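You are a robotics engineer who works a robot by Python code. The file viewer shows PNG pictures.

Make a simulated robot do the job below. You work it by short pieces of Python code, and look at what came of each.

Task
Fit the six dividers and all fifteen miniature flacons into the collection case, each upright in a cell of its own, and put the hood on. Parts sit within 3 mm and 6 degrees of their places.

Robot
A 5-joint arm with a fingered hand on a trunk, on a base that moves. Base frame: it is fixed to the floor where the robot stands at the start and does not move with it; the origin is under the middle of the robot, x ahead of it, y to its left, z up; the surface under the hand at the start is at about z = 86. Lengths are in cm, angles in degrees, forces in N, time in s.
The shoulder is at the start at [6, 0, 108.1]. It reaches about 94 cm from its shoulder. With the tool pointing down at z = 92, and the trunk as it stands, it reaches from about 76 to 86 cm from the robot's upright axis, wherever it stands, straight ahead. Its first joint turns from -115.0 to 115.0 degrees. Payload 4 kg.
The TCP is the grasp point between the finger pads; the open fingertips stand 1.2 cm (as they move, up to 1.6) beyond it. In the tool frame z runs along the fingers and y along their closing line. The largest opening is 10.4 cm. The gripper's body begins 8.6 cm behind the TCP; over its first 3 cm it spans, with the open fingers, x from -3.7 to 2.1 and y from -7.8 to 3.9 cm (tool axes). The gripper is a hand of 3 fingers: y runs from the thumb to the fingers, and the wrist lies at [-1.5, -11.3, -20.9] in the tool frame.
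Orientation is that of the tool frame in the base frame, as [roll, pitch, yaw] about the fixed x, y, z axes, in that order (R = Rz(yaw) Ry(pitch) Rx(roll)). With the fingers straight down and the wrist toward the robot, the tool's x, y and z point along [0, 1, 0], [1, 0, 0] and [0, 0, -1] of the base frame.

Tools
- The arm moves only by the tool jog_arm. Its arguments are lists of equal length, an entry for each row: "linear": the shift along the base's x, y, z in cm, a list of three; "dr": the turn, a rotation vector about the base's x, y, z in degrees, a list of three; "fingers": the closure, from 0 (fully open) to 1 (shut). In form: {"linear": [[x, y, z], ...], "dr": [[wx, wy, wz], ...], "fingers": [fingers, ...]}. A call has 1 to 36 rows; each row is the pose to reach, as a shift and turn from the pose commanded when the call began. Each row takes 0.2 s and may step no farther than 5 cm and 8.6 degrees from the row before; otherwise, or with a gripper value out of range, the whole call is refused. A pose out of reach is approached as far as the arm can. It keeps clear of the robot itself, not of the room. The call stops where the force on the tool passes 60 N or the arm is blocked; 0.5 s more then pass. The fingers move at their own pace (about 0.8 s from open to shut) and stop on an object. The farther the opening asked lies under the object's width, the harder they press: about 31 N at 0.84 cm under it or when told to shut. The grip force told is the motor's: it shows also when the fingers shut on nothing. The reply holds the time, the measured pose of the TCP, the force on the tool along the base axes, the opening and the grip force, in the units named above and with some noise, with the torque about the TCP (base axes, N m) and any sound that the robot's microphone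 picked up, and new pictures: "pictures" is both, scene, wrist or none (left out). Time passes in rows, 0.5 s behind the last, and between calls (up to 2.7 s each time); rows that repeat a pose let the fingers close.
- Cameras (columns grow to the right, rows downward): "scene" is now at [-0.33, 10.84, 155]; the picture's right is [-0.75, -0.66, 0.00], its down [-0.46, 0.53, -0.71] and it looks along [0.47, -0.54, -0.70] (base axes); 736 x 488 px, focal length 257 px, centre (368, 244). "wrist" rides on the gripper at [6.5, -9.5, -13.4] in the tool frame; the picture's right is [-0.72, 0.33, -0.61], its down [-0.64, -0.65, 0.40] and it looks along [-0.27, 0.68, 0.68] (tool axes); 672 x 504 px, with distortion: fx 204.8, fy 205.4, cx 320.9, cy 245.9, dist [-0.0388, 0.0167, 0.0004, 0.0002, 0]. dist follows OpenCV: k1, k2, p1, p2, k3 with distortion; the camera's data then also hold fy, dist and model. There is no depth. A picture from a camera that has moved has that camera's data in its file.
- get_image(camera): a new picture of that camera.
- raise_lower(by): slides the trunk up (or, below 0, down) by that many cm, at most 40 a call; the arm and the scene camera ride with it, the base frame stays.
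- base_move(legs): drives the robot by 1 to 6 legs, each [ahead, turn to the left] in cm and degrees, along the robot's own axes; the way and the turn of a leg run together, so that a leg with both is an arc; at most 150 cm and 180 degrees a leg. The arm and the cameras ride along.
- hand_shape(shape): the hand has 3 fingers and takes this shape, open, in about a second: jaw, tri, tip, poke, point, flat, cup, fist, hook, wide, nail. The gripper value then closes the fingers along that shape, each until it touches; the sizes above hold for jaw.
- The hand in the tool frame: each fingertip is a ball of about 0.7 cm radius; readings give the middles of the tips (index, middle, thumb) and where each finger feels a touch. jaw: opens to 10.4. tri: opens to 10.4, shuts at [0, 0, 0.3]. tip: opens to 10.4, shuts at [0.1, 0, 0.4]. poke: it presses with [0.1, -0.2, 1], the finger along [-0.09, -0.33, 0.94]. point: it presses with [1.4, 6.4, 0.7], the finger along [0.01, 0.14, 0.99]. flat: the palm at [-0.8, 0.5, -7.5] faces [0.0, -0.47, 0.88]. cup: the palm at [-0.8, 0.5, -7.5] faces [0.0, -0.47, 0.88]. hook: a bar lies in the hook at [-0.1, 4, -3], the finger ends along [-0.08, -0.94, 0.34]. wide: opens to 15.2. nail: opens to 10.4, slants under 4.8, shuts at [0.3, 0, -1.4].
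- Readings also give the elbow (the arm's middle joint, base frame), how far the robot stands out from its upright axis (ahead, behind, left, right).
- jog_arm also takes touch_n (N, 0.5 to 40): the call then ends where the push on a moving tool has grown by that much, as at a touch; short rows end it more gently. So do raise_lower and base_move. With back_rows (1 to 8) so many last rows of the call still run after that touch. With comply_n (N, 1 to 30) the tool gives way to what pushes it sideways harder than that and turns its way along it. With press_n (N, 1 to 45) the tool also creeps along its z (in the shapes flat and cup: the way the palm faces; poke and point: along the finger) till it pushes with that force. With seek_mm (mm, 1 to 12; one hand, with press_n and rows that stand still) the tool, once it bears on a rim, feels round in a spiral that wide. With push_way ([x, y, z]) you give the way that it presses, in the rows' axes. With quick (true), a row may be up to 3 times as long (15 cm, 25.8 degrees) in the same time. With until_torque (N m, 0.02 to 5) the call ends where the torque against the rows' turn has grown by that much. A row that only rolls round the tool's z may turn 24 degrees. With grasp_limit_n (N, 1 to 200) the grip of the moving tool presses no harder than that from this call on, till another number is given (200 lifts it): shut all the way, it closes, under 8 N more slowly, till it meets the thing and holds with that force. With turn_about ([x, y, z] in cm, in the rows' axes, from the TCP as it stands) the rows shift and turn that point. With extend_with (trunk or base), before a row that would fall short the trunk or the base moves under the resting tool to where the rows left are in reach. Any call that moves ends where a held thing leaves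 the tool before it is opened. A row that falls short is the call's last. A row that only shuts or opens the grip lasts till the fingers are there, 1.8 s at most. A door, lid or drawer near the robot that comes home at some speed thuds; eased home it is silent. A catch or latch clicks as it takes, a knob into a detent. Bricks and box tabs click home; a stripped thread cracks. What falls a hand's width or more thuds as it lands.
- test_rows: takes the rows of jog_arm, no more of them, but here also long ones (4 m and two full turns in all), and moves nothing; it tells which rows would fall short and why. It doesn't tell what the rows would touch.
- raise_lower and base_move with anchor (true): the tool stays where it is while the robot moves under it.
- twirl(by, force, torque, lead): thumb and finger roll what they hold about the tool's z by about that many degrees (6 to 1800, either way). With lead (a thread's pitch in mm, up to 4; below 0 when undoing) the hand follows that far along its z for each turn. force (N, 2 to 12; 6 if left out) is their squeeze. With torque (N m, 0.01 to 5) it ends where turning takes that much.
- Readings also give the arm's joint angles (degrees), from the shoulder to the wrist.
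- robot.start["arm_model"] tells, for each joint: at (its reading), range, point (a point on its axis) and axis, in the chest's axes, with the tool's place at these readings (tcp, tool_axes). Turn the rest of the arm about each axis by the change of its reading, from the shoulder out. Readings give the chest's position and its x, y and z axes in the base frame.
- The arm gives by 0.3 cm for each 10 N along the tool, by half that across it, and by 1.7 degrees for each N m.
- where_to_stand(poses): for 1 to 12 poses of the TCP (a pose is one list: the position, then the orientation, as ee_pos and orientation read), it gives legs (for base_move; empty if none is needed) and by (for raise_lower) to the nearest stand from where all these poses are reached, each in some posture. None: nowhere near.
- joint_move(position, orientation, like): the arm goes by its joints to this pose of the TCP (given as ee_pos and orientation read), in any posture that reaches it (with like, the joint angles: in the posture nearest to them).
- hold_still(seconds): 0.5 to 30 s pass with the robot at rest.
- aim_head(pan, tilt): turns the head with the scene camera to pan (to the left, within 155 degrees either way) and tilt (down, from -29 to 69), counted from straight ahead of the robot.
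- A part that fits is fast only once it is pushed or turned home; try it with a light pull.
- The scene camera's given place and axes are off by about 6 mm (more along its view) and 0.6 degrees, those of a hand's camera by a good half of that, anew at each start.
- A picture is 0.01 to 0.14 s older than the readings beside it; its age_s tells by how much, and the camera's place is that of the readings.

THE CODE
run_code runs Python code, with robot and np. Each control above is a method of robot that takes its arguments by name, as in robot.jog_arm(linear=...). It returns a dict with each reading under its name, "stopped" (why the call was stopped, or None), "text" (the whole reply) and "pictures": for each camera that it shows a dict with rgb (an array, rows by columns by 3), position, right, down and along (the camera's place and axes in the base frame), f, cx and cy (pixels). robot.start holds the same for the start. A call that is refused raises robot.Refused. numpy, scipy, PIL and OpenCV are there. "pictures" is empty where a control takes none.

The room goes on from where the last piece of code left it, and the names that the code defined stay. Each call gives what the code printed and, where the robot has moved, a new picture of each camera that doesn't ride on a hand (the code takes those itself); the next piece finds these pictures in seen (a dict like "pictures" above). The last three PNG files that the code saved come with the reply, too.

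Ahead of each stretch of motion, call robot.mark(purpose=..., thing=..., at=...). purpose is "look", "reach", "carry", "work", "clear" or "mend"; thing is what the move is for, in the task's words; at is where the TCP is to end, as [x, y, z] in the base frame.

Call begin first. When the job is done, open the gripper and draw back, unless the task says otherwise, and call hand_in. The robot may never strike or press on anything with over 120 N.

Request:
begin()

```text
The code runs in /workdir/runs/start0.
time_s: 0.0
ee_pos: [58.28, -33.86, 120.31]
orientation: [180.0, 0.0, 55.5]
wrist_force: [0.2, -0.9, -0.7]
ft_torque: [0.0, 0.03, -0.01]
width: 10.35
grip_force: 0.1
shape: jaw
fingertips: [[0.63, 5.75, 0.33], [-1.11, 5.86, 0.43], [0.04, -5.89, 0.24]]
joint angles: [34.3, 20.6, 0.0, 71.2, 0.0, 51.2, 0.0]
elbow: [18.56, -8.67, 138.52]
trunk travel left (down, up): [-59.4, 39.6]
robot x, y, heading: [0.29, 0.22, -0.1]
stands out: [64.6, 28.6, 32.6, 39.8]
chest position: [-0.03, -0.05, 108.15]
chest axes: [[1.0, 0.0, 0.0], [0.0, 1.0, 0.0], [0.0, 0.0, 1.0]]
head pan, tilt: [-48.7, 44.6]
at 0 s; pictures: scene
```

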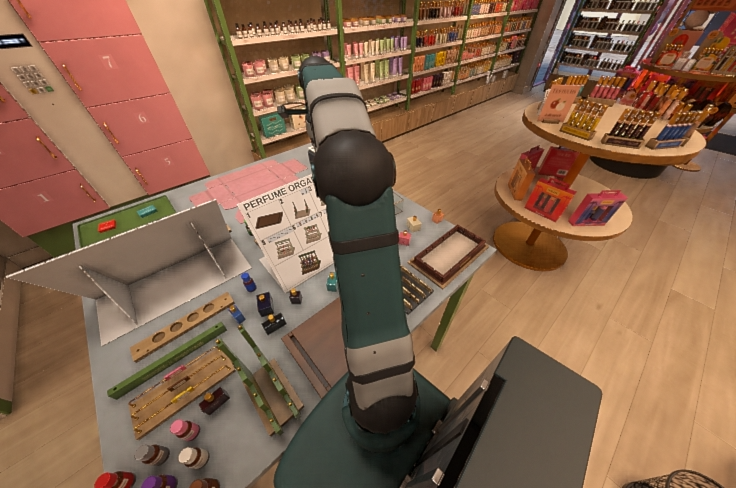

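```python
import json
for k,v in robot.start.items():
    if k!='pictures': print(k, v)
print(robot.start['pictures'].keys())
from PIL import Image
def save(p,name,scale=1,crop=None):
    im=Image.fromarray(p['rgb'])
    if crop: im=im.crop(crop)
    if scale!=1: im=im.resize((int(im.width*scale),int(im.height*scale)),Image.LANCZOS)
    im.save(name)
r=robot.get_image(camera='wrist')
print(r.keys(), r['text'])
w=r['pictures']['wrist']
print({k:v for k,v in w.items() if k!='rgb'})
save(w,'w.png',2)
s=robot.get_image(camera='scene')['pictures']['scene']
print({k:v for k,v in s.items() if k!='rgb'})
save(s,'s.png',2)
```

```text
stopped None
text time_s: 0.0
ee_pos: [58.28, -33.86, 120.31]
orientation: [180.0, 0.0, 55.5]
wrist_force: [0.2, -0.9, -0.7]
ft_torque: [0.0, 0.03, -0.01]
width: 10.35
grip_force: 0.1
shape: jaw
fingertips: [[0.63, 5.75, 0.33], [-1.11, 5.86, 0.43], [0.04, -5.89, 0.24]]
joint angles: [34.3, 20.6, 0.0, 71.2, 0.0, 51.2, 0.0]
elbow: [18.56, -8.67, 138.52]
trunk travel left (down, up): [-59.4, 39.6]
robot x, y, heading: [0.29, 0.22, -0.1]
stands out: [64.6, 28.6, 32.6, 39.8]
chest position: [-0.03, -0.05, 108.15]
chest axes: [[1.0, 0.0, 0.0], [0.0, 1.0, 0.0], [0.0, 0.0, 1.0]]
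head pan, tilt: [-48.7, 44.6]
time_s 0.0
ee_pos [58.28, -33.86, 120.31]
orientation [180.0, 0.0, 55.5]
wrist_force [0.2, -0.9, -0.7]
ft_torque [0.0, 0.03, -0.01]
width 10.35
grip_force 0.1
shape jaw
fingertips [[0.63, 5.75, 0.33], [-1.11, 5.86, 0.43], [0.04, -5.89, 0.24]]
joint angles [34.3, 20.6, 0.0, 71.2, 0.0, 51.2, 0.0]
elbow [18.56, -8.67, 138.52]
trunk travel left (down, up) [-59.4, 39.6]
robot x, y, heading [0.29, 0.22, -0.1]
stands out [64.6, 28.6, 32.6, 39.8]
chest position [-0.03, -0.05, 108.15]
chest axes [[1.0, 0.0, 0.0], [0.0, 1.0, 0.0], [0.0, 0.0, 1.0]]
head pan, tilt [-48.7, 44.6]
arm_model {'at': [34.34, 20.56, 0.0, 71.22, 0.0, 51.22, 0.03], 'range': [[-112.0, 112.0], [-18.0, 155.0], [0.0, 0.0], [2.0, 147.0], [0.0, 0.0], [-115.0, 115.0], [-172.0, 172.0]], 'point': [[6.0, 0.0, -9.99], [6.0, 0.0, 0.01], [8.95, -2.02, 9.54], [18.73, -8.7, 30.47], [28.19, -15.16, 33.85], [48.09, -28.76, 33.11], [51.57, -31.13, 27.52]], 'axis': [[0.0, 0.0, -1.0], [0.5641, 0.8257, 0.0], [0.0, 0.0, 0.0], [0.5641, 0.8257, 0.0], [0.0, 0.0, 0.0], [0.5641, 0.8257, 0.0], [0.4969, -0.3395, -0.7986]], 'slides': [False, False, False, False, False, False, False], 'tcp': [58.31, -33.91, 12.18], 'tool_axes': [[0.5645, 0.8254, 0.0003], [0.8254, -0.5645, 0.0], [0.0002, 0.0003, -1.0]]}
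dict_keys(['scene', 'wrist'])
dict_keys(['stopped', 'text', 'taken', 'pictures']) taken
{'position': array([ 54.2 , -23.18, 133.57]), 'right': array([-0.1365, -0.7786,  0.6126]), 'down': array([-0.9007, -0.1599, -0.4039]), 'along': array([ 0.4124, -0.6069, -0.6795]), 'f': 204.8, 'cx': 320.9, 'cy': 245.9, 'fy': 205.4, 'dist': array([-0.0388,  0.0167,  0.0004,  0.0002,  0.    ]), 'model': 'radial', 'age_s': 0.111}
{'position': array([ -0.33,  10.84, 155.  ]), 'right': array([-0.7514, -0.6599,  0.    ]), 'down': array([-0.4633,  0.5275, -0.7122]), 'along': array([ 0.47  , -0.5351, -0.702 ]), 'f': 257.3, 'cx': 368.0, 'cy': 244.0, 'age_s': 0.118}
at 0 s; pictures: w.png, s.png
```

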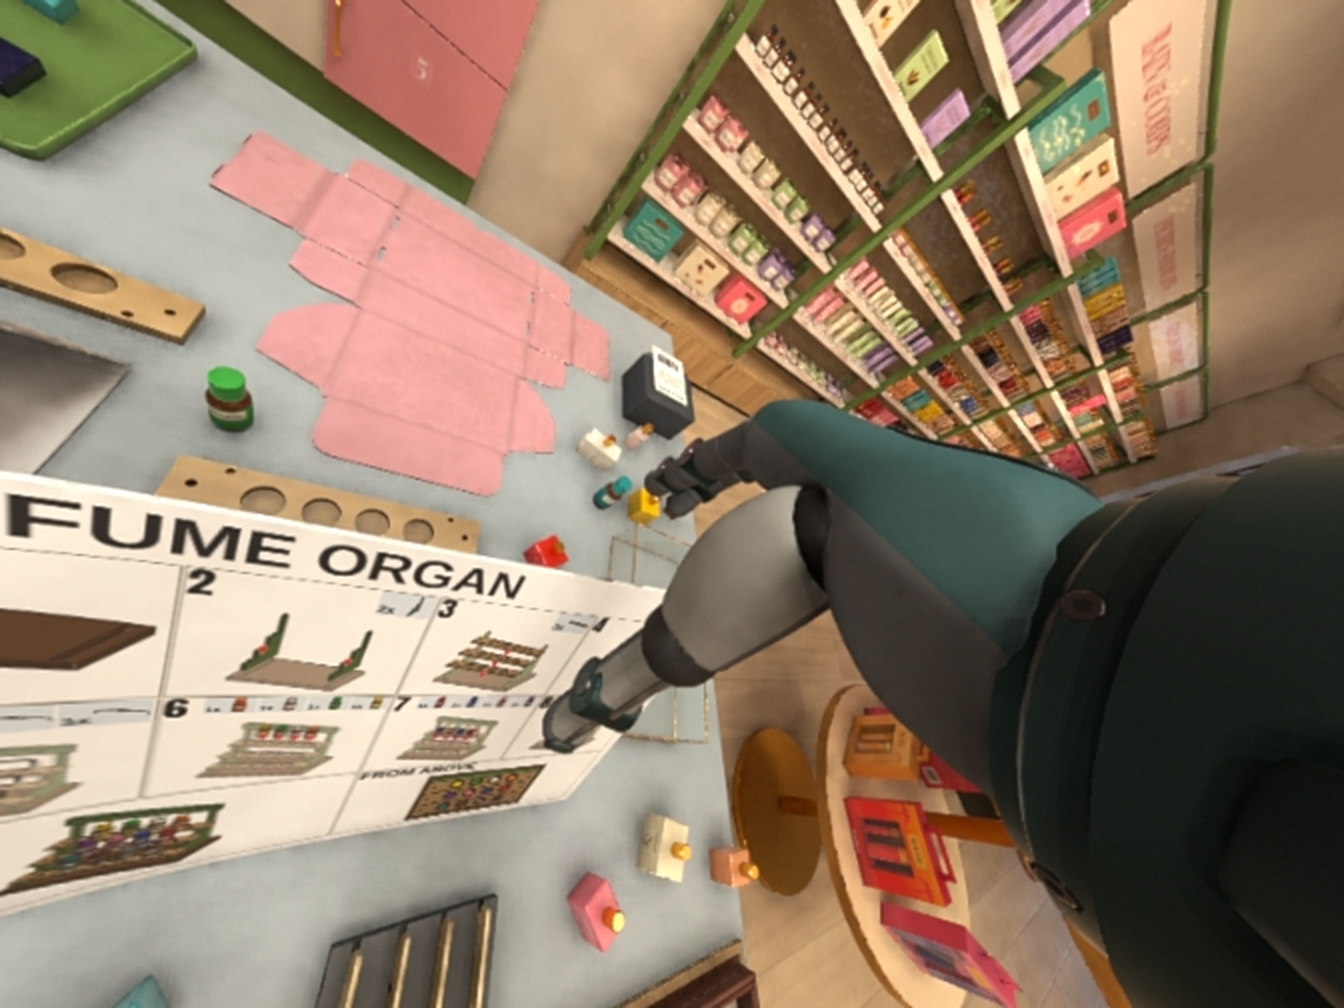

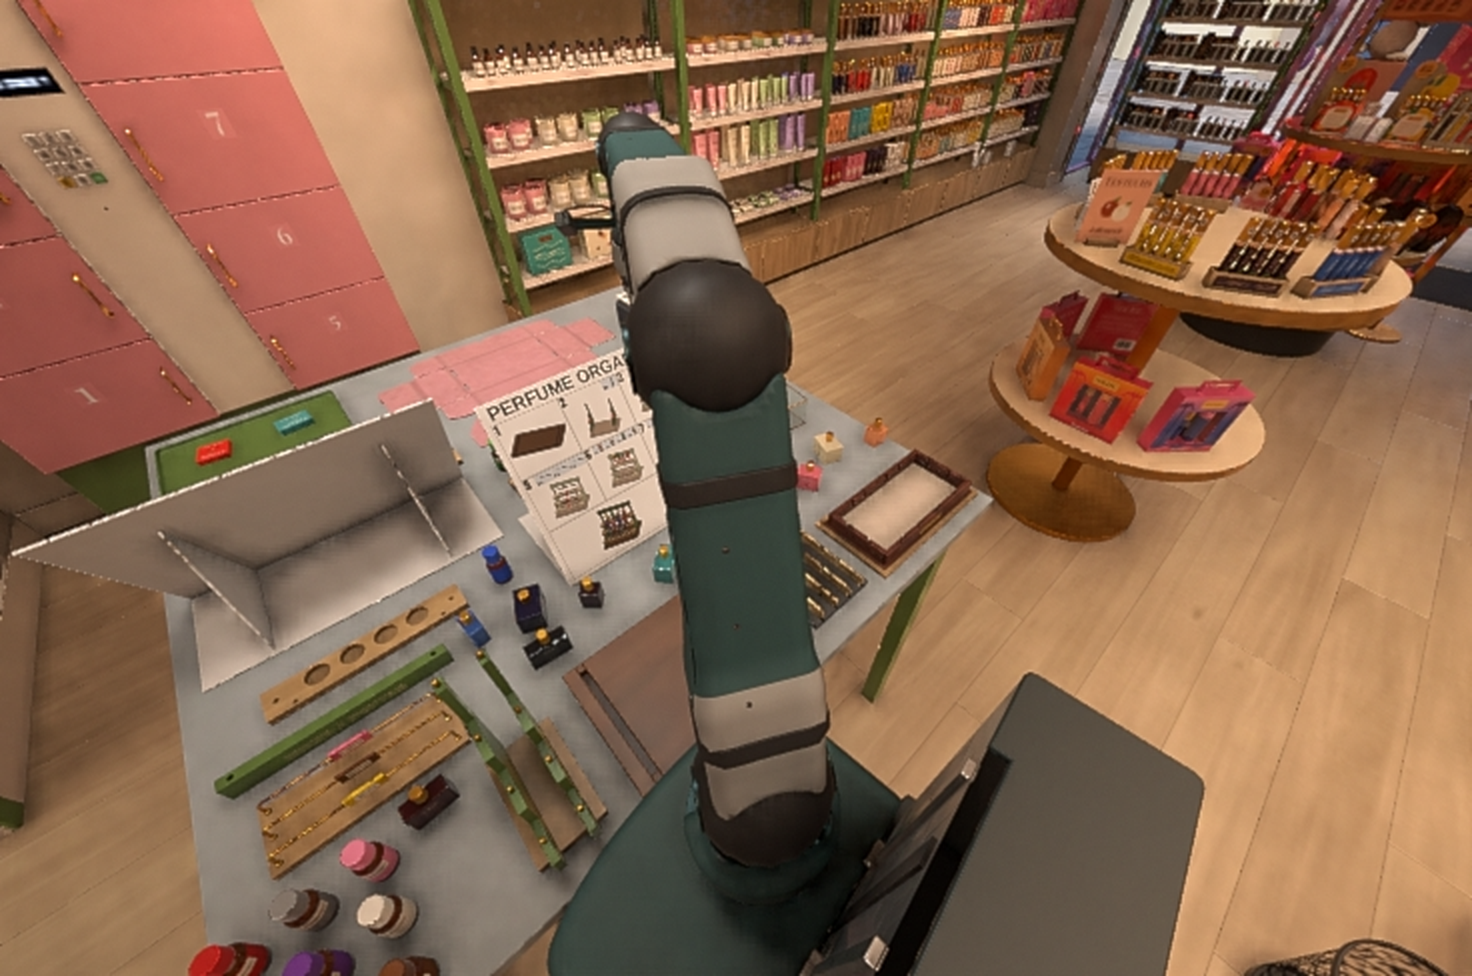

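```python
import cv2, time
def ray(p,u,v):
    if 'dist' in p:
        K=np.array([[p['f'],0,p['cx']],[0,p['fy'],p['cy']],[0,0,1]])
        x,y=cv2.undistortPointsIter(np.array([[[u,v]]],float),K,np.array(p['dist']),None,None,(3,50,1e-9))[0,0]
    else:
        x,y=(u-p['cx'])/p['f'],(v-p['cy'])/p['f']
    d=np.array(p['along'])+x*np.array(p['right'])+y*np.array(p['down'])
    return d/np.linalg.norm(d)
def hit(p,u,v,z=86):
    d=ray(p,u,v); o=np.array(p['position'])
    return o+d*(z-o[2])/d[2]
def proj(p,P):
    P=np.atleast_2d(np.array(P,float))-np.array(p['position'])
    c=np.stack([P@p['right'],P@p['down'],P@p['along']],1)
    x=c[:,0]/c[:,2];y=c[:,1]/c[:,2]
    if 'dist' in p:
        k1,k2,p1,p2,k3=p['dist'];r2=x*x+y*y
        g=1+k1*r2+k2*r2*r2
        x,y=x*g+2*p1*x*y+p2*(r2+2*x*x),y*g+p1*(r2+2*y*y)+2*p2*x*y
        return np.stack([x*p['f']+p['cx'],y*p['fy']+p['cy']],1)
    return np.stack([x*p['f']+p['cx'],y*p['f']+p['cy']],1)
def ortho(p,x0,x1,y0,y1,z=86,res=10):
    # image: up = +x, left = +y
    xs=np.arange(x1,x0,-1/res); ys=np.arange(y1,y0,-1/res)
    X,Y=np.meshgrid(xs,ys,indexing='ij')
    P=np.stack([X.ravel(),Y.ravel(),np.full(X.size,z)],1)
    uv=proj(p,P).astype(np.float32)
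    bad=((P-p['position'])@p['along'])<=1
    uv[bad]=-1
    return cv2.remap(p['rgb'],uv[:,0].reshape(X.shape),uv[:,1].reshape(X.shape),cv2.INTER_CUBIC)
def grid(im,x0,x1,y0,y1,res,step=10):
    im=im.copy()
    for x in np.arange(np.ceil(x0/step)*step,x1,step):
        r=int(round((x1-x)*res)); cv2.line(im,(0,r),(12,r),(255,255,0),1); cv2.putText(im,'%g'%x,(14,r+4),0,0.45,(255,255,0),1)
        for y in np.arange(np.ceil(y0/step)*step,y1,step):
            c=int(round((y1-y)*res)); cv2.drawMarker(im,(c,r),(255,255,0),0,5,1)
    for y in np.arange(np.ceil(y0/step)*step,y1,step):
        c=int(round((y1-y)*res)); cv2.line(im,(c,0),(c,12),(255,255,0),1); cv2.putText(im,'%g'%y,(c-12,26),0,0.45,(255,255,0),1)
    return im
s0=s; w0=w
B=(0,140,-120,60)
Image.fromarray(grid(ortho(s,*B,res=8),*B,8)).save('o1.png')
Image.fromarray(grid(ortho(w,*B,res=8),*B,8)).save('o2.png')
```

```text
at 0 s; pictures: o1.png, o2.png
```

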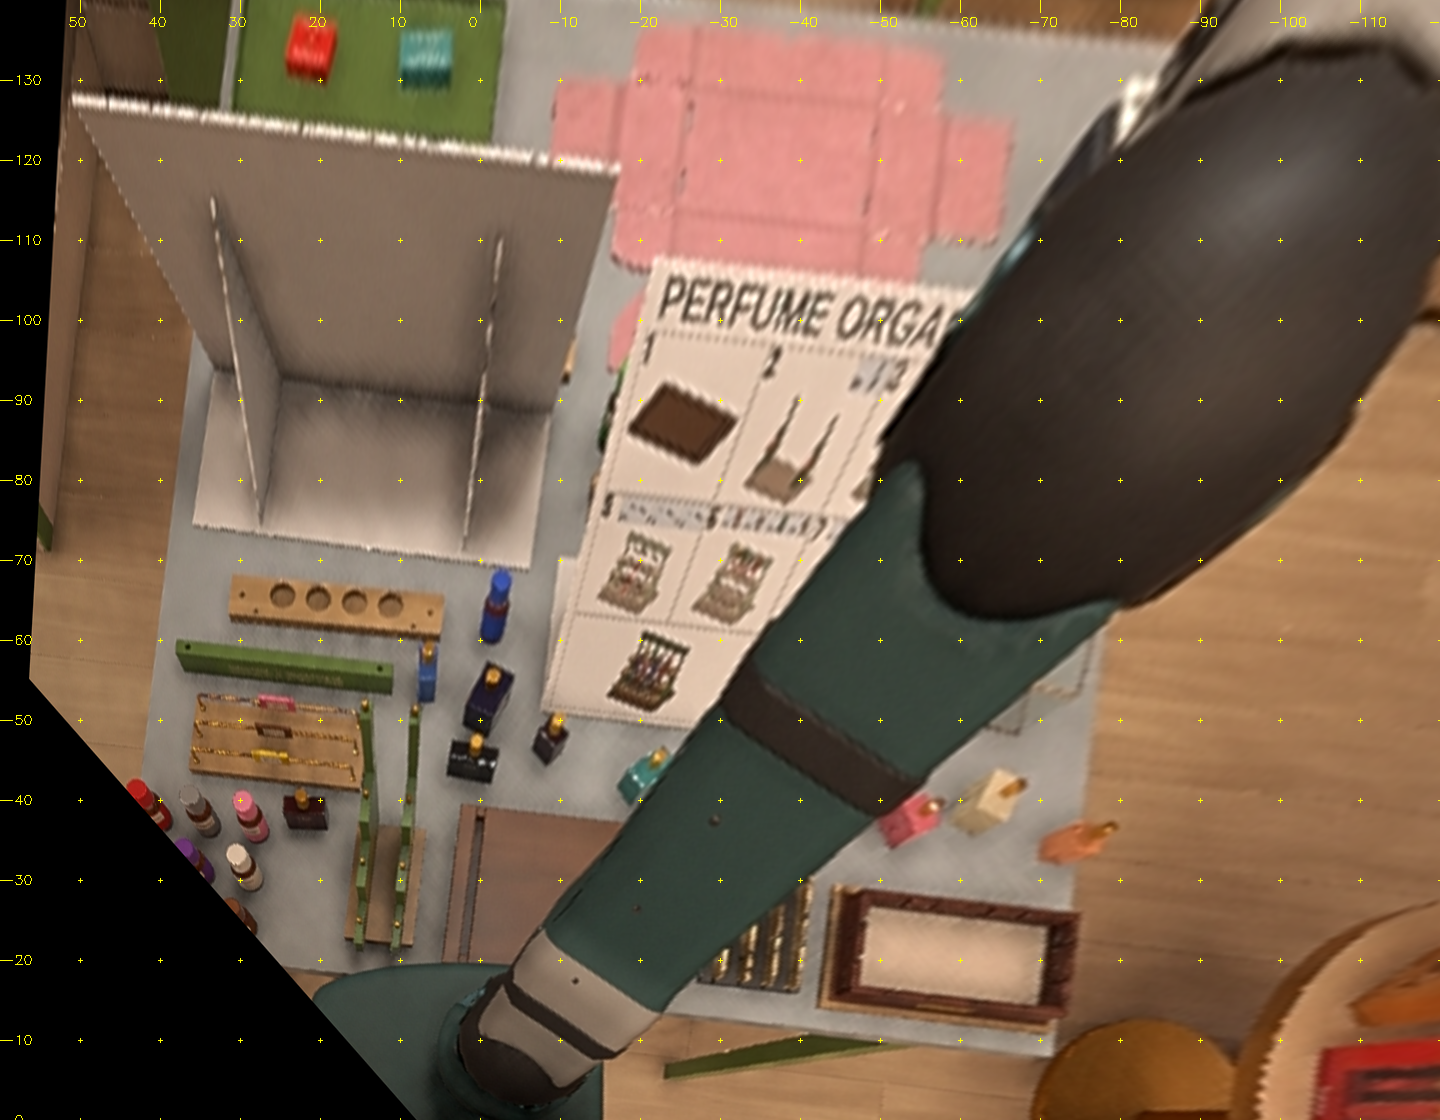

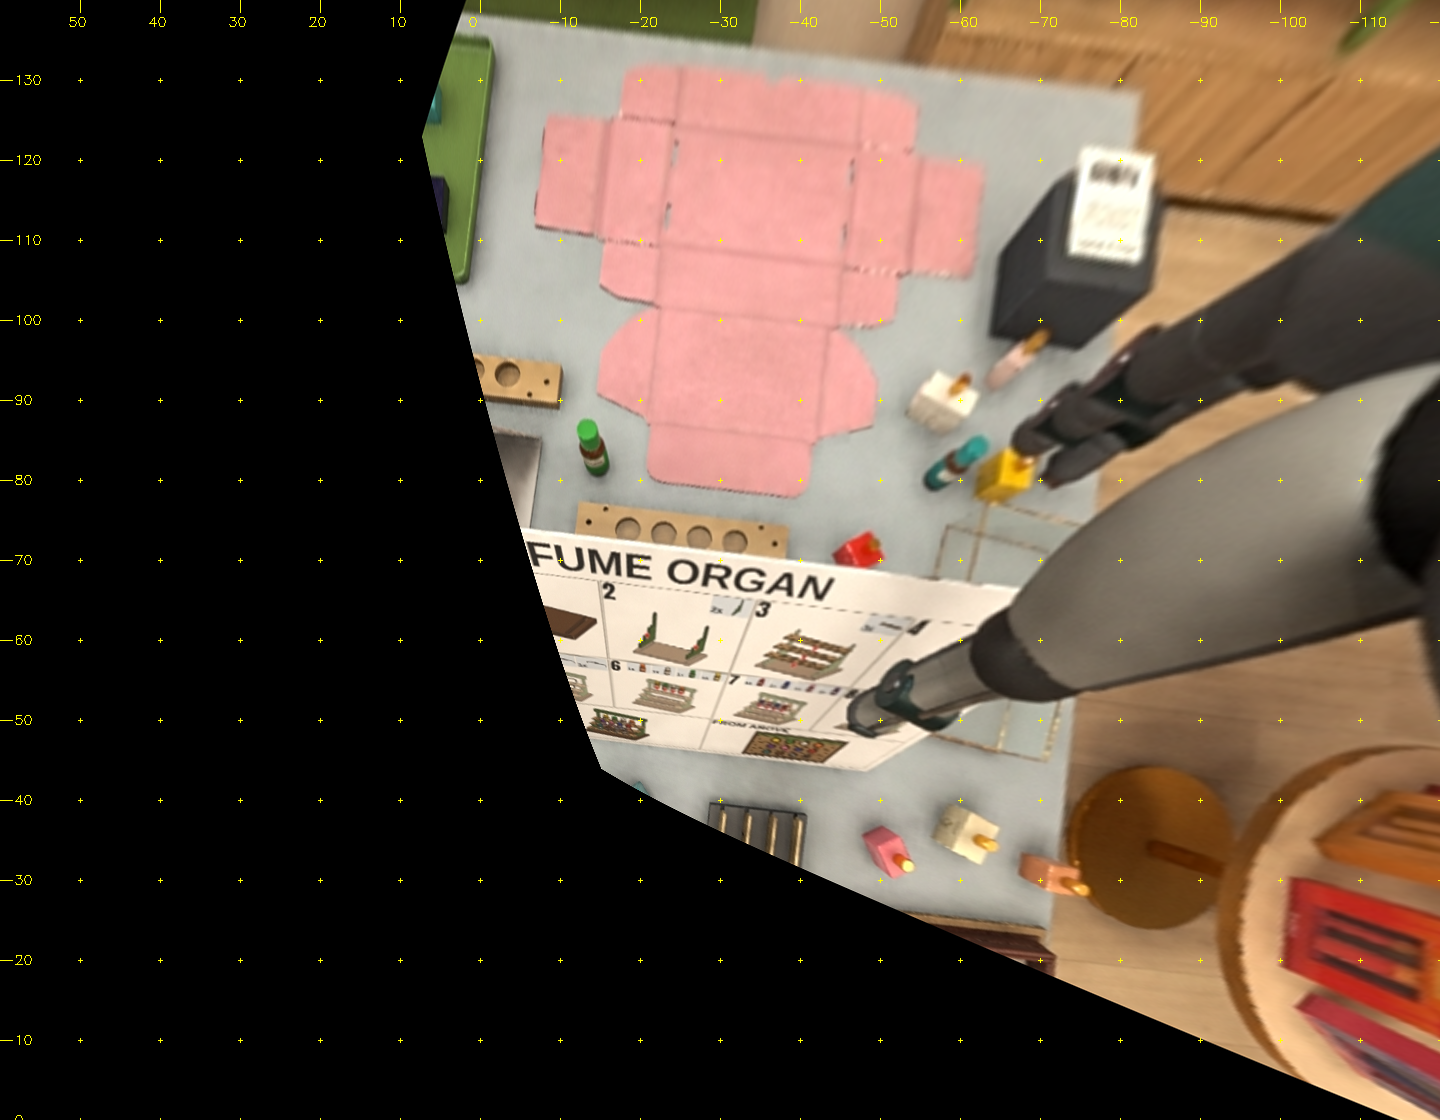

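```python
print('foot',hit(s,530,246,0),'leg',hit(s,436,349,0),'basket',hit(s,680,478,30))
log=[]
def keep(r,tag=''):
    log.append((tag,r)); return r
robot.mark(purpose='look',thing='floor round the table',at=[58.3,-33.9,120.3])
r=keep(robot.aim_head(pan=-125,tilt=45),'head1')
print(r['text'])
s1=r['pictures']['scene']
save(s1,'s.png',2)
B=(-200,150,-280,70)
a=ortho(s1,*B,z=0,res=3); b=ortho(s0,*B,z=0,res=3)
m=(b.sum(2)>0)&(a.sum(2)==0)
a[m]=b[m]
Image.fromarray(grid(a,*B,3,step=25)).save('o1.png')
```

```text
foot [  -1.7964843  -196.50612467    0.        ] leg [ 12.52931671 -66.33479237   0.        ] basket [-80.20732644 -68.39556292  30.        ]
time_s: 1.9
ee_pos: [58.28, -33.86, 120.3]
orientation: [180.0, 0.0, 55.5]
wrist_force: [-0.1, -0.5, -0.3]
ft_torque: [0.0, -0.01, -0.04]
width: 10.35
grip_force: 0.0
shape: jaw
fingertips: [[0.63, 5.75, 0.33], [-1.11, 5.86, 0.43], [0.04, -5.89, 0.24]]
joint angles: [34.3, 20.6, 0.0, 71.2, 0.0, 51.2, 0.0]
elbow: [18.56, -8.67, 138.52]
trunk travel left (down, up): [-59.4, 39.6]
robot x, y, heading: [0.29, 0.22, -0.1]
stands out: [64.6, 28.6, 32.6, 39.8]
chest position: [-0.03, -0.05, 108.15]
chest axes: [[1.0, 0.0, 0.0], [0.0, 1.0, 0.0], [0.0, 0.0, 1.0]]
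head pan, tilt: [-124.9, 45.0]
at 2 s; pictures: scene, s.png, o1.png
```

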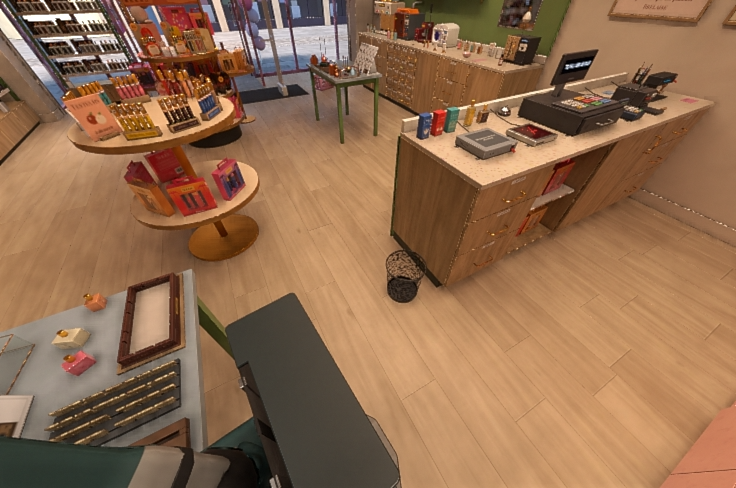

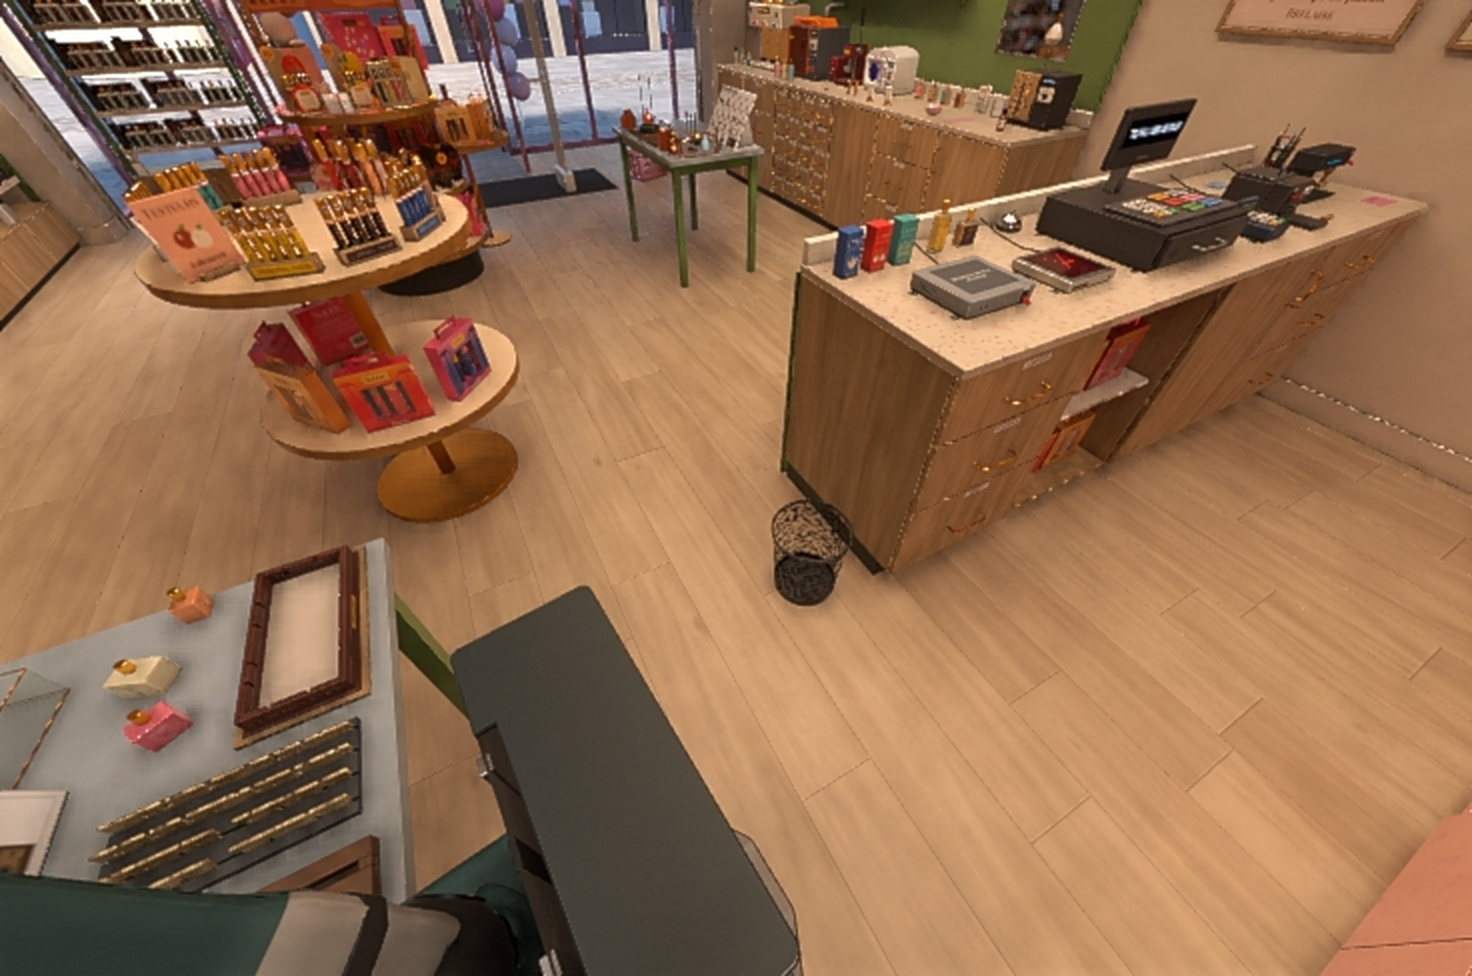

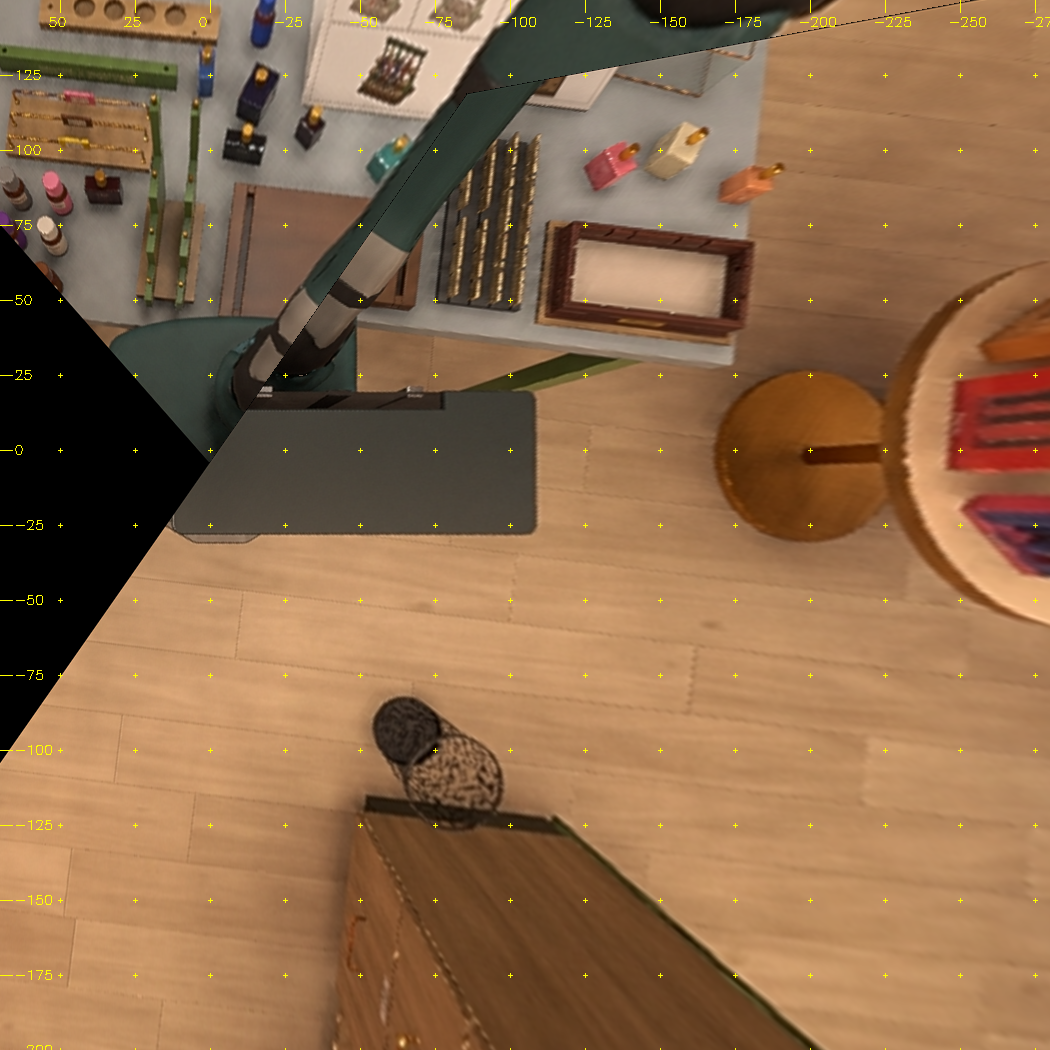

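```python
def shot(cam,n=6):
    ps=[robot.get_image(camera=cam)['pictures'][cam] for i in range(n)]
    p=dict(ps[0]); p['rgb']=np.clip(np.mean([q['rgb'].astype(float) for q in ps],0)+.5,0,255).astype(np.uint8)
    for k in ['position','right','down','along']:
        p[k]=np.mean([q[k] for q in ps],0)
    p['sd']=np.std([q['rgb'].astype(float) for q in ps],0).mean()
    p['psd']=np.std([q['position'] for q in ps],0)
    return p
s1=shot('scene')
print(s1['sd'],s1['psd'],s1['position'],s1['along'])
save(s1,'a.png',6,(0,255,220,460))
w0=shot('wrist'); print(w0['sd'],w0['psd'])
save(w0,'b.png',5,(130,200,400,504))
for z in [85,90,95,100]:
    print(z,[hit(s1,u,v,z).round(0) for u,v in [(67,132),(110,147),(160,143),(210,128),(234,105)]])
```

```text
0.6699833270391256 [0.00000000e+00 0.00000000e+00 2.84217094e-14] [-10.89  10.28 154.94] [-0.4051 -0.5801 -0.7067]
3.5815722661412615 [7.10542736e-15 3.55271368e-15 2.84217094e-14]
85 [array([  55., -253.,   85.]), array([  31., -208.,   85.]), array([   5., -197.,   85.]), array([ -26., -205.,   85.]), array([ -53., -246.,   85.])]
90 [array([  51., -234.,   90.]), array([  28., -192.,   90.]), array([   4., -182.,   90.]), array([ -25., -190.,   90.]), array([ -50., -228.,   90.])]
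95 [array([  46., -216.,   95.]), array([  25., -177.,   95.]), array([   3., -167.,   95.]), array([ -24., -174.,   95.]), array([ -47., -210.,   95.])]
100 [array([  41., -197.,  100.]), array([  22., -161.,  100.]), array([   2., -152.,  100.]), array([ -23., -159.,  100.]), array([ -44., -191.,  100.])]
at 2 s; pictures: a.png, b.png
```

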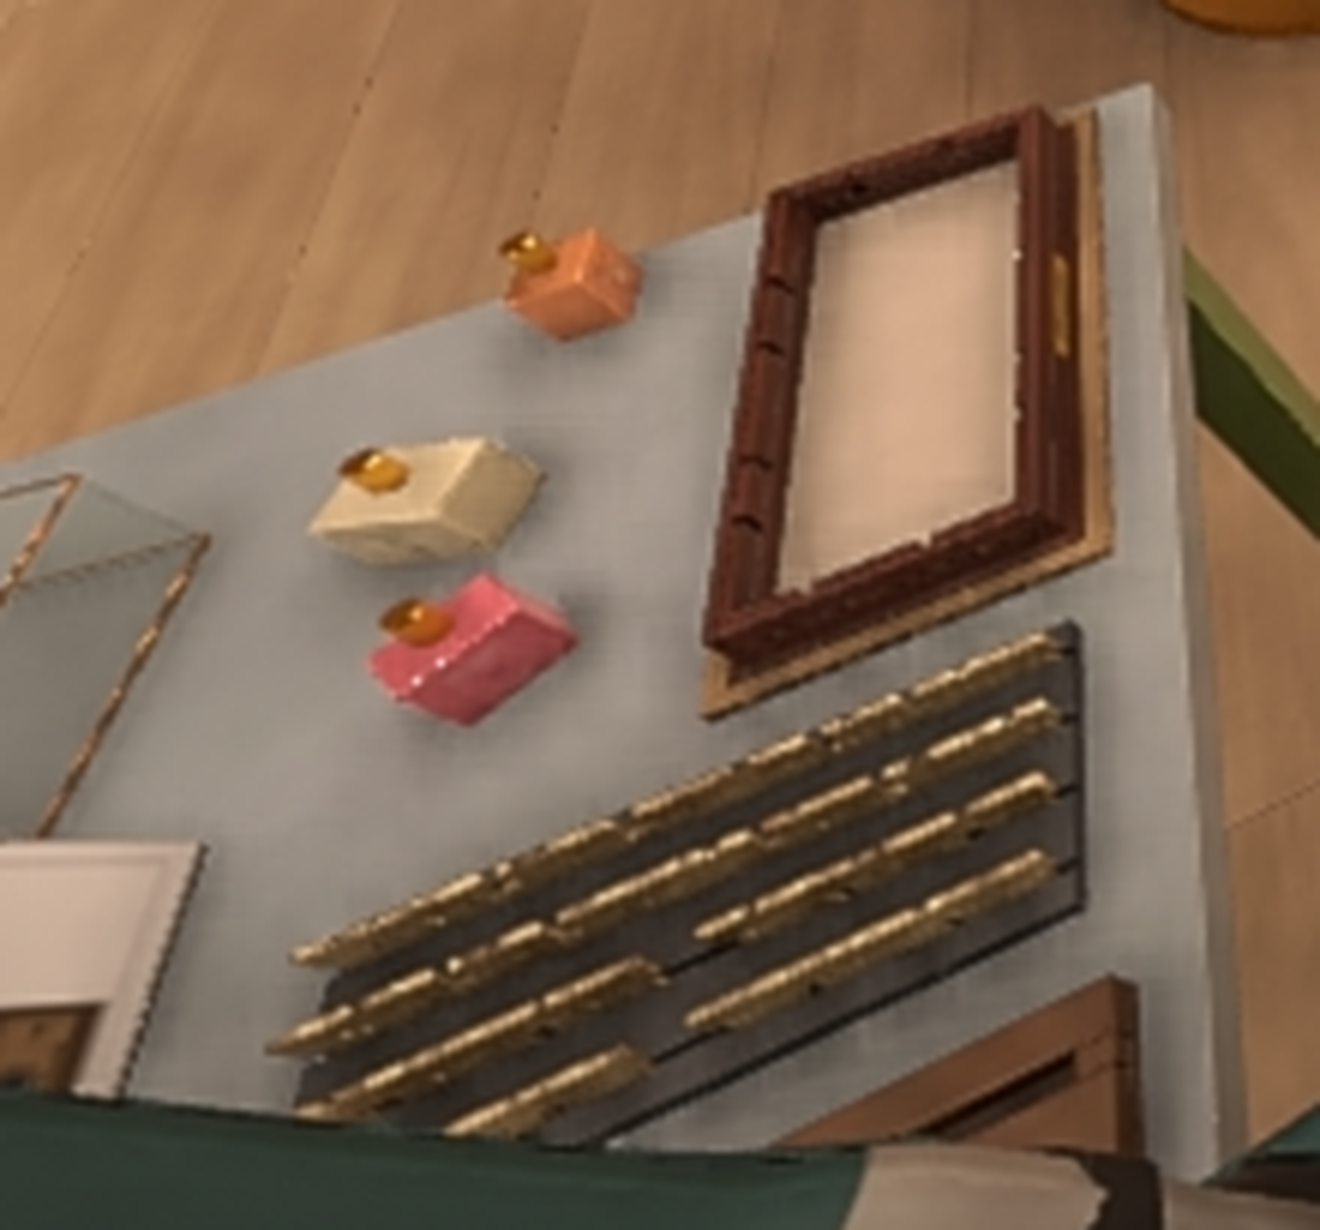

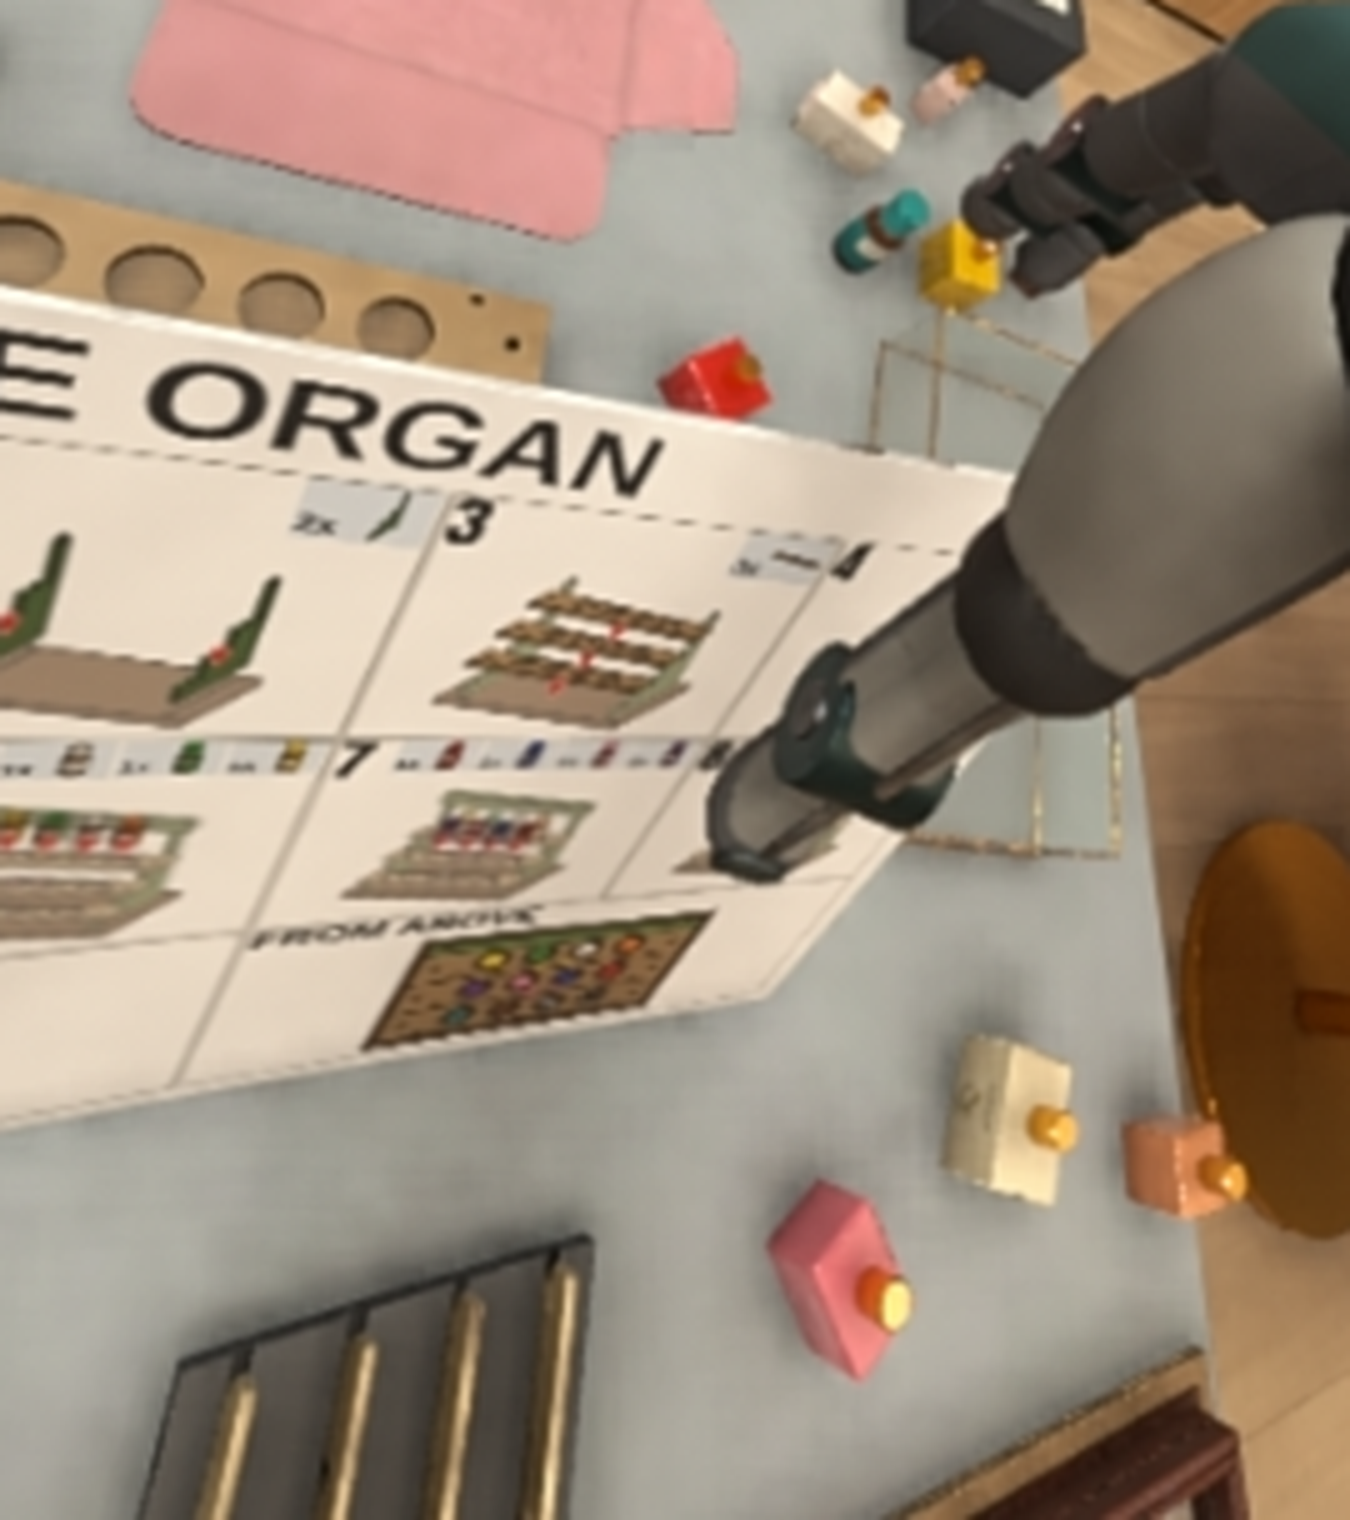

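```python
from scipy.spatial.transform import Rotation as Ro
from scipy.optimize import least_squares
np.set_printoptions(precision=2,suppress=True,linewidth=160)
AM=robot.start['arm_model']
JI=[0,1,3,5,6]
Q0=np.array(AM['at'])[JI]; PT=np.array(AM['point'])[JI]; AX=np.array(AM['axis'])[JI]; AX/=np.linalg.norm(AX,axis=1)[:,None]
RG=np.array(AM['range'])[JI]
T0p=np.array(AM['tcp']); T0R=Ro.from_matrix(np.array(AM['tool_axes']).T).as_matrix()
def rv(v): return Ro.from_rotvec(np.radians(v)).as_matrix()
def Rz(a): return rv([0,0,a])
def eul(o): return Ro.from_euler('xyz',o,degrees=True).as_matrix()
def toeul(R): return Ro.from_matrix(R).as_euler('xyz',degrees=True)
def fk(q):
    p=T0p.copy();R=T0R.copy()
    for i in range(4,-1,-1):
        M=rv(AX[i]*(q[i]-Q0[i])); p=PT[i]+M@(p-PT[i]); R=M@R
    return p,R
ST={}
def upd(r):
    if 'ee_pos' in r:
        ST['p']=np.array(r['ee_pos'],float); ST['R']=eul(r['orientation']); ST['q']=np.array(r['joint angles'],float)[JI]
        ST['cp']=np.array(r['chest position'],float); ST['cR']=np.array(r['chest axes'],float).T
        ST['base']=np.array(r['robot x, y, heading'],float); ST['r']=r
    return r
upd(r)
print([k for k in r.keys()]); print(r['chest axes'],r['ee_pos'],r['orientation'],r['joint angles'])
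def wfk(q,cp=None,cR=None):
    cp=ST['cp'] if cp is None else cp; cR=ST['cR'] if cR is None else cR
    p,R=fk(q); return cp+cR@p,cR@R
def ik(P,u=(0,0,1),q0=None,cp=None,cR=None,ud=(0,0,-1)):
    # TCP at P, tool-frame vector u pointing along ud (down)
    q0=ST['q'] if q0 is None else q0; u=np.array(u,float);u/=np.linalg.norm(u)
    def f(q):
        p,R=wfk(q,cp,cR); return np.r_[p-P,30*(R@u-np.array(ud))]
    s=least_squares(f,np.clip(q0,RG[:,0]+.01,RG[:,1]-.01),bounds=(RG[:,0],RG[:,1]))
    return s.x,np.linalg.norm(s.fun)
def rows_from_poses(poses,fing):
    p0,R0=ST['p'],ST['R']
    n=len(poses)
    if np.isscalar(fing): fing=[fing]*n
    return dict(linear=[(p-p0).round(3).tolist() for p,R in poses],dr=[np.degrees(Ro.from_matrix(R@R0.T).as_rotvec()).round(3).tolist() for p,R in poses],fingers=[float(f) for f in fing])
print(wfk(ST['q'])[0],toeul(wfk(ST['q'])[1]))
# sheet top edge
n=np.cross(ray(w0,0,237),ray(w0,330,295)); 
for uv in [(238,204),(311,178)]:
    d=ray(s0,*uv); t=(n@(w0['position']-s0['position']))/(n@d); print('sheet top',s0['position']+t*d)
for rr in [30,35,40,50,60,70,78]:
  for z in [92,105,120]:
    q,e=ik(np.array([6,rr,z]),q0=[-90,20,90,30,0]); print(rr,z,q,round(e,3))
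```

```text
['stopped', 'text', 'time_s', 'ee_pos', 'orientation', 'wrist_force', 'ft_torque', 'width', 'grip_force', 'shape', 'fingertips', 'joint angles', 'elbow', 'trunk travel left (down, up)', 'robot x, y, heading', 'stands out', 'chest position', 'chest axes', 'head pan, tilt', 'pictures']
[[1.0, 0.0, 0.0], [0.0, 1.0, 0.0], [0.0, 0.0, 1.0]] [58.28, -33.86, 120.3] [180.0, 0.0, 55.5] [34.3, 20.6, 0.0, 71.2, 0.0, 51.2, 0.0]
[ 58.32 -33.94 120.31] [-180.    -0.    55.7]
sheet top [ 62.97  -8.64 114.39]
sheet top [ 60.67 -31.5  113.06]
30 92 [-87.6   -2.36 147.     5.47  -1.51] 6.01
30 105 [-87.49 -18.   142.67  22.6   -0.76] 5.165
30 120 [-87.77 -18.   112.2   58.17  -2.02] 8.102
35 92 [-87.65   1.33 147.    -2.78  -0.49] 2.196
35 105 [-87.57 -18.   140.59  21.35  -0.16] 1.161
35 120 [-87.78 -18.   113.68  51.93  -0.89] 4.103
40 92 [-87.8    6.14 143.14  -6.28  -0.  ] 0.0
40 105 [-87.8  -11.45 134.55  19.89  -0.  ] 0.0
40 120 [-87.8  -18.   115.07  45.96  -0.01] 0.035
50 92 [-88.24  18.76 124.46  -0.22  -0.  ] 0.0
50 105 [-88.24   4.99 117.18  20.83  -0.  ] 0.0
50 120 [-88.24  -1.16  99.17  44.99  -0.  ] 0.0
60 92 [-88.53  31.33 103.34   8.32  -0.  ] 0.0
60 105 [-88.53  20.48  96.44  26.09  -0.  ] 0.0
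60 120 [-88.53  16.19  77.87  48.94  -0.  ] 0.0
70 92 [-88.74  45.79  77.28  19.93  -0.  ] 0.0
70 105 [-88.74  37.65  69.39  35.96  -0.  ] 0.0
70 120 [-88.74  38.56  43.56  60.88  -0.  ] 0.0
78 92 [-88.87  62.57  45.67  34.76  -0.  ] 0.0
78 105 [-88.87  60.04  29.44  53.52  -0.  ] 0.0
78 120 [-88.8   57.65  12.32  68.87   0.69] 3.531
at 2 s; pictures: none, as the robot has not moved
```

```python
def sstep(n):
    t=np.arange(1,n+1)/n
    a=0.22
    def s(t):
        return np.where(t<a,t*t/(2*a),np.where(t>1-a,(1-a)-(1-t)**2/(2*a),t-a/2))/(1-a)
    return s(t)
def sh():  # shoulder axis, world
    return ST['cp']+ST['cR']@np.array([6,0,0])
def poses_from_pts(pts,u=(0,0,1)):
    q=ST['q'].copy(); out=[]; worst=0
    us=np.array(u,float); 
    for i,P in enumerate(pts):
        q,e=ik(np.array(P,float),us if us.ndim==1 else us[i],q); worst=max(worst,e)
        out.append((np.array(P,float),wfk(q)[1]))
    if worst>0.15: print('IK residual',worst)
    return out
def brief(r):
    ks=['time_s','ee_pos','orientation','wrist_force','ft_torque','width','grip_force','joint angles','robot x, y, heading','chest position']
    print('STOP:',r.get('stopped'),' | '.join('%s %s'%(k,r[k]) for k in ks if k in r))
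    known=set(robot.start.keys())
    for ln in r['text'].split('\n'):
        if ln.split(':')[0] not in known: print('  >>',ln)
def jog(poses,fing,tag='',**kw):
    r=robot.jog_arm(**rows_from_poses(poses,fing),**kw); upd(r); keep(r,tag); brief(r); return r
S=sh(); d=ST['p']-S; a0=np.degrees(np.arctan2(d[1],d[0])); r0=np.hypot(d[0],d[1])
t=sstep(32)
pts=[np.r_[S[:2]+(r0+(50-r0)*min(1,k*1.6))*np.array([np.cos(np.radians(a0+(88-a0)*k)),np.sin(np.radians(a0+(88-a0)*k))]),120.3] for k in t]
po=poses_from_pts(pts)
rows=rows_from_poses(po,list(0.78*t))
print(np.linalg.norm(np.diff(rows['linear'],axis=0),axis=1).max())
print(robot.test_rows(**rows)['text'])
```

```text
5.058723653254843
every row is in reach
fingertips at the last pose, as now bent (base frame): [[7.5, 55.7, 120.0], [9.2, 55.7, 119.9], [7.4, 44.0, 120.1]]
at 2 s; pictures: scene
```

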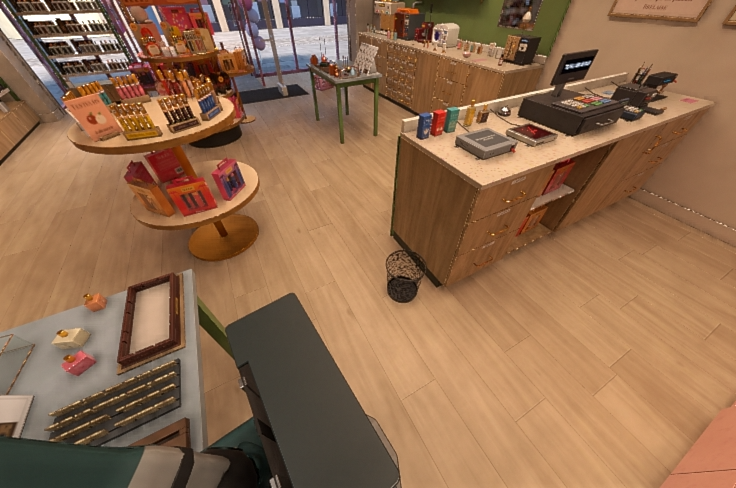

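```python
robot.mark(purpose='look',thing='flacons on the table',at=[58.3,-33.9,120.3])
r=upd(keep(robot.aim_head(pan=0,tilt=58),'head2'))
s2=shot('scene',3)
save(s2,'s.png',2)
print(s2['position'],proj(s2,[[7.7,50,120],[30,44,120]]))
```

```text
[  1.2   17.27 153.14] [[100.55 342.96]
 [208.82 203.56]]
at 4 s; pictures: scene, s.png
```

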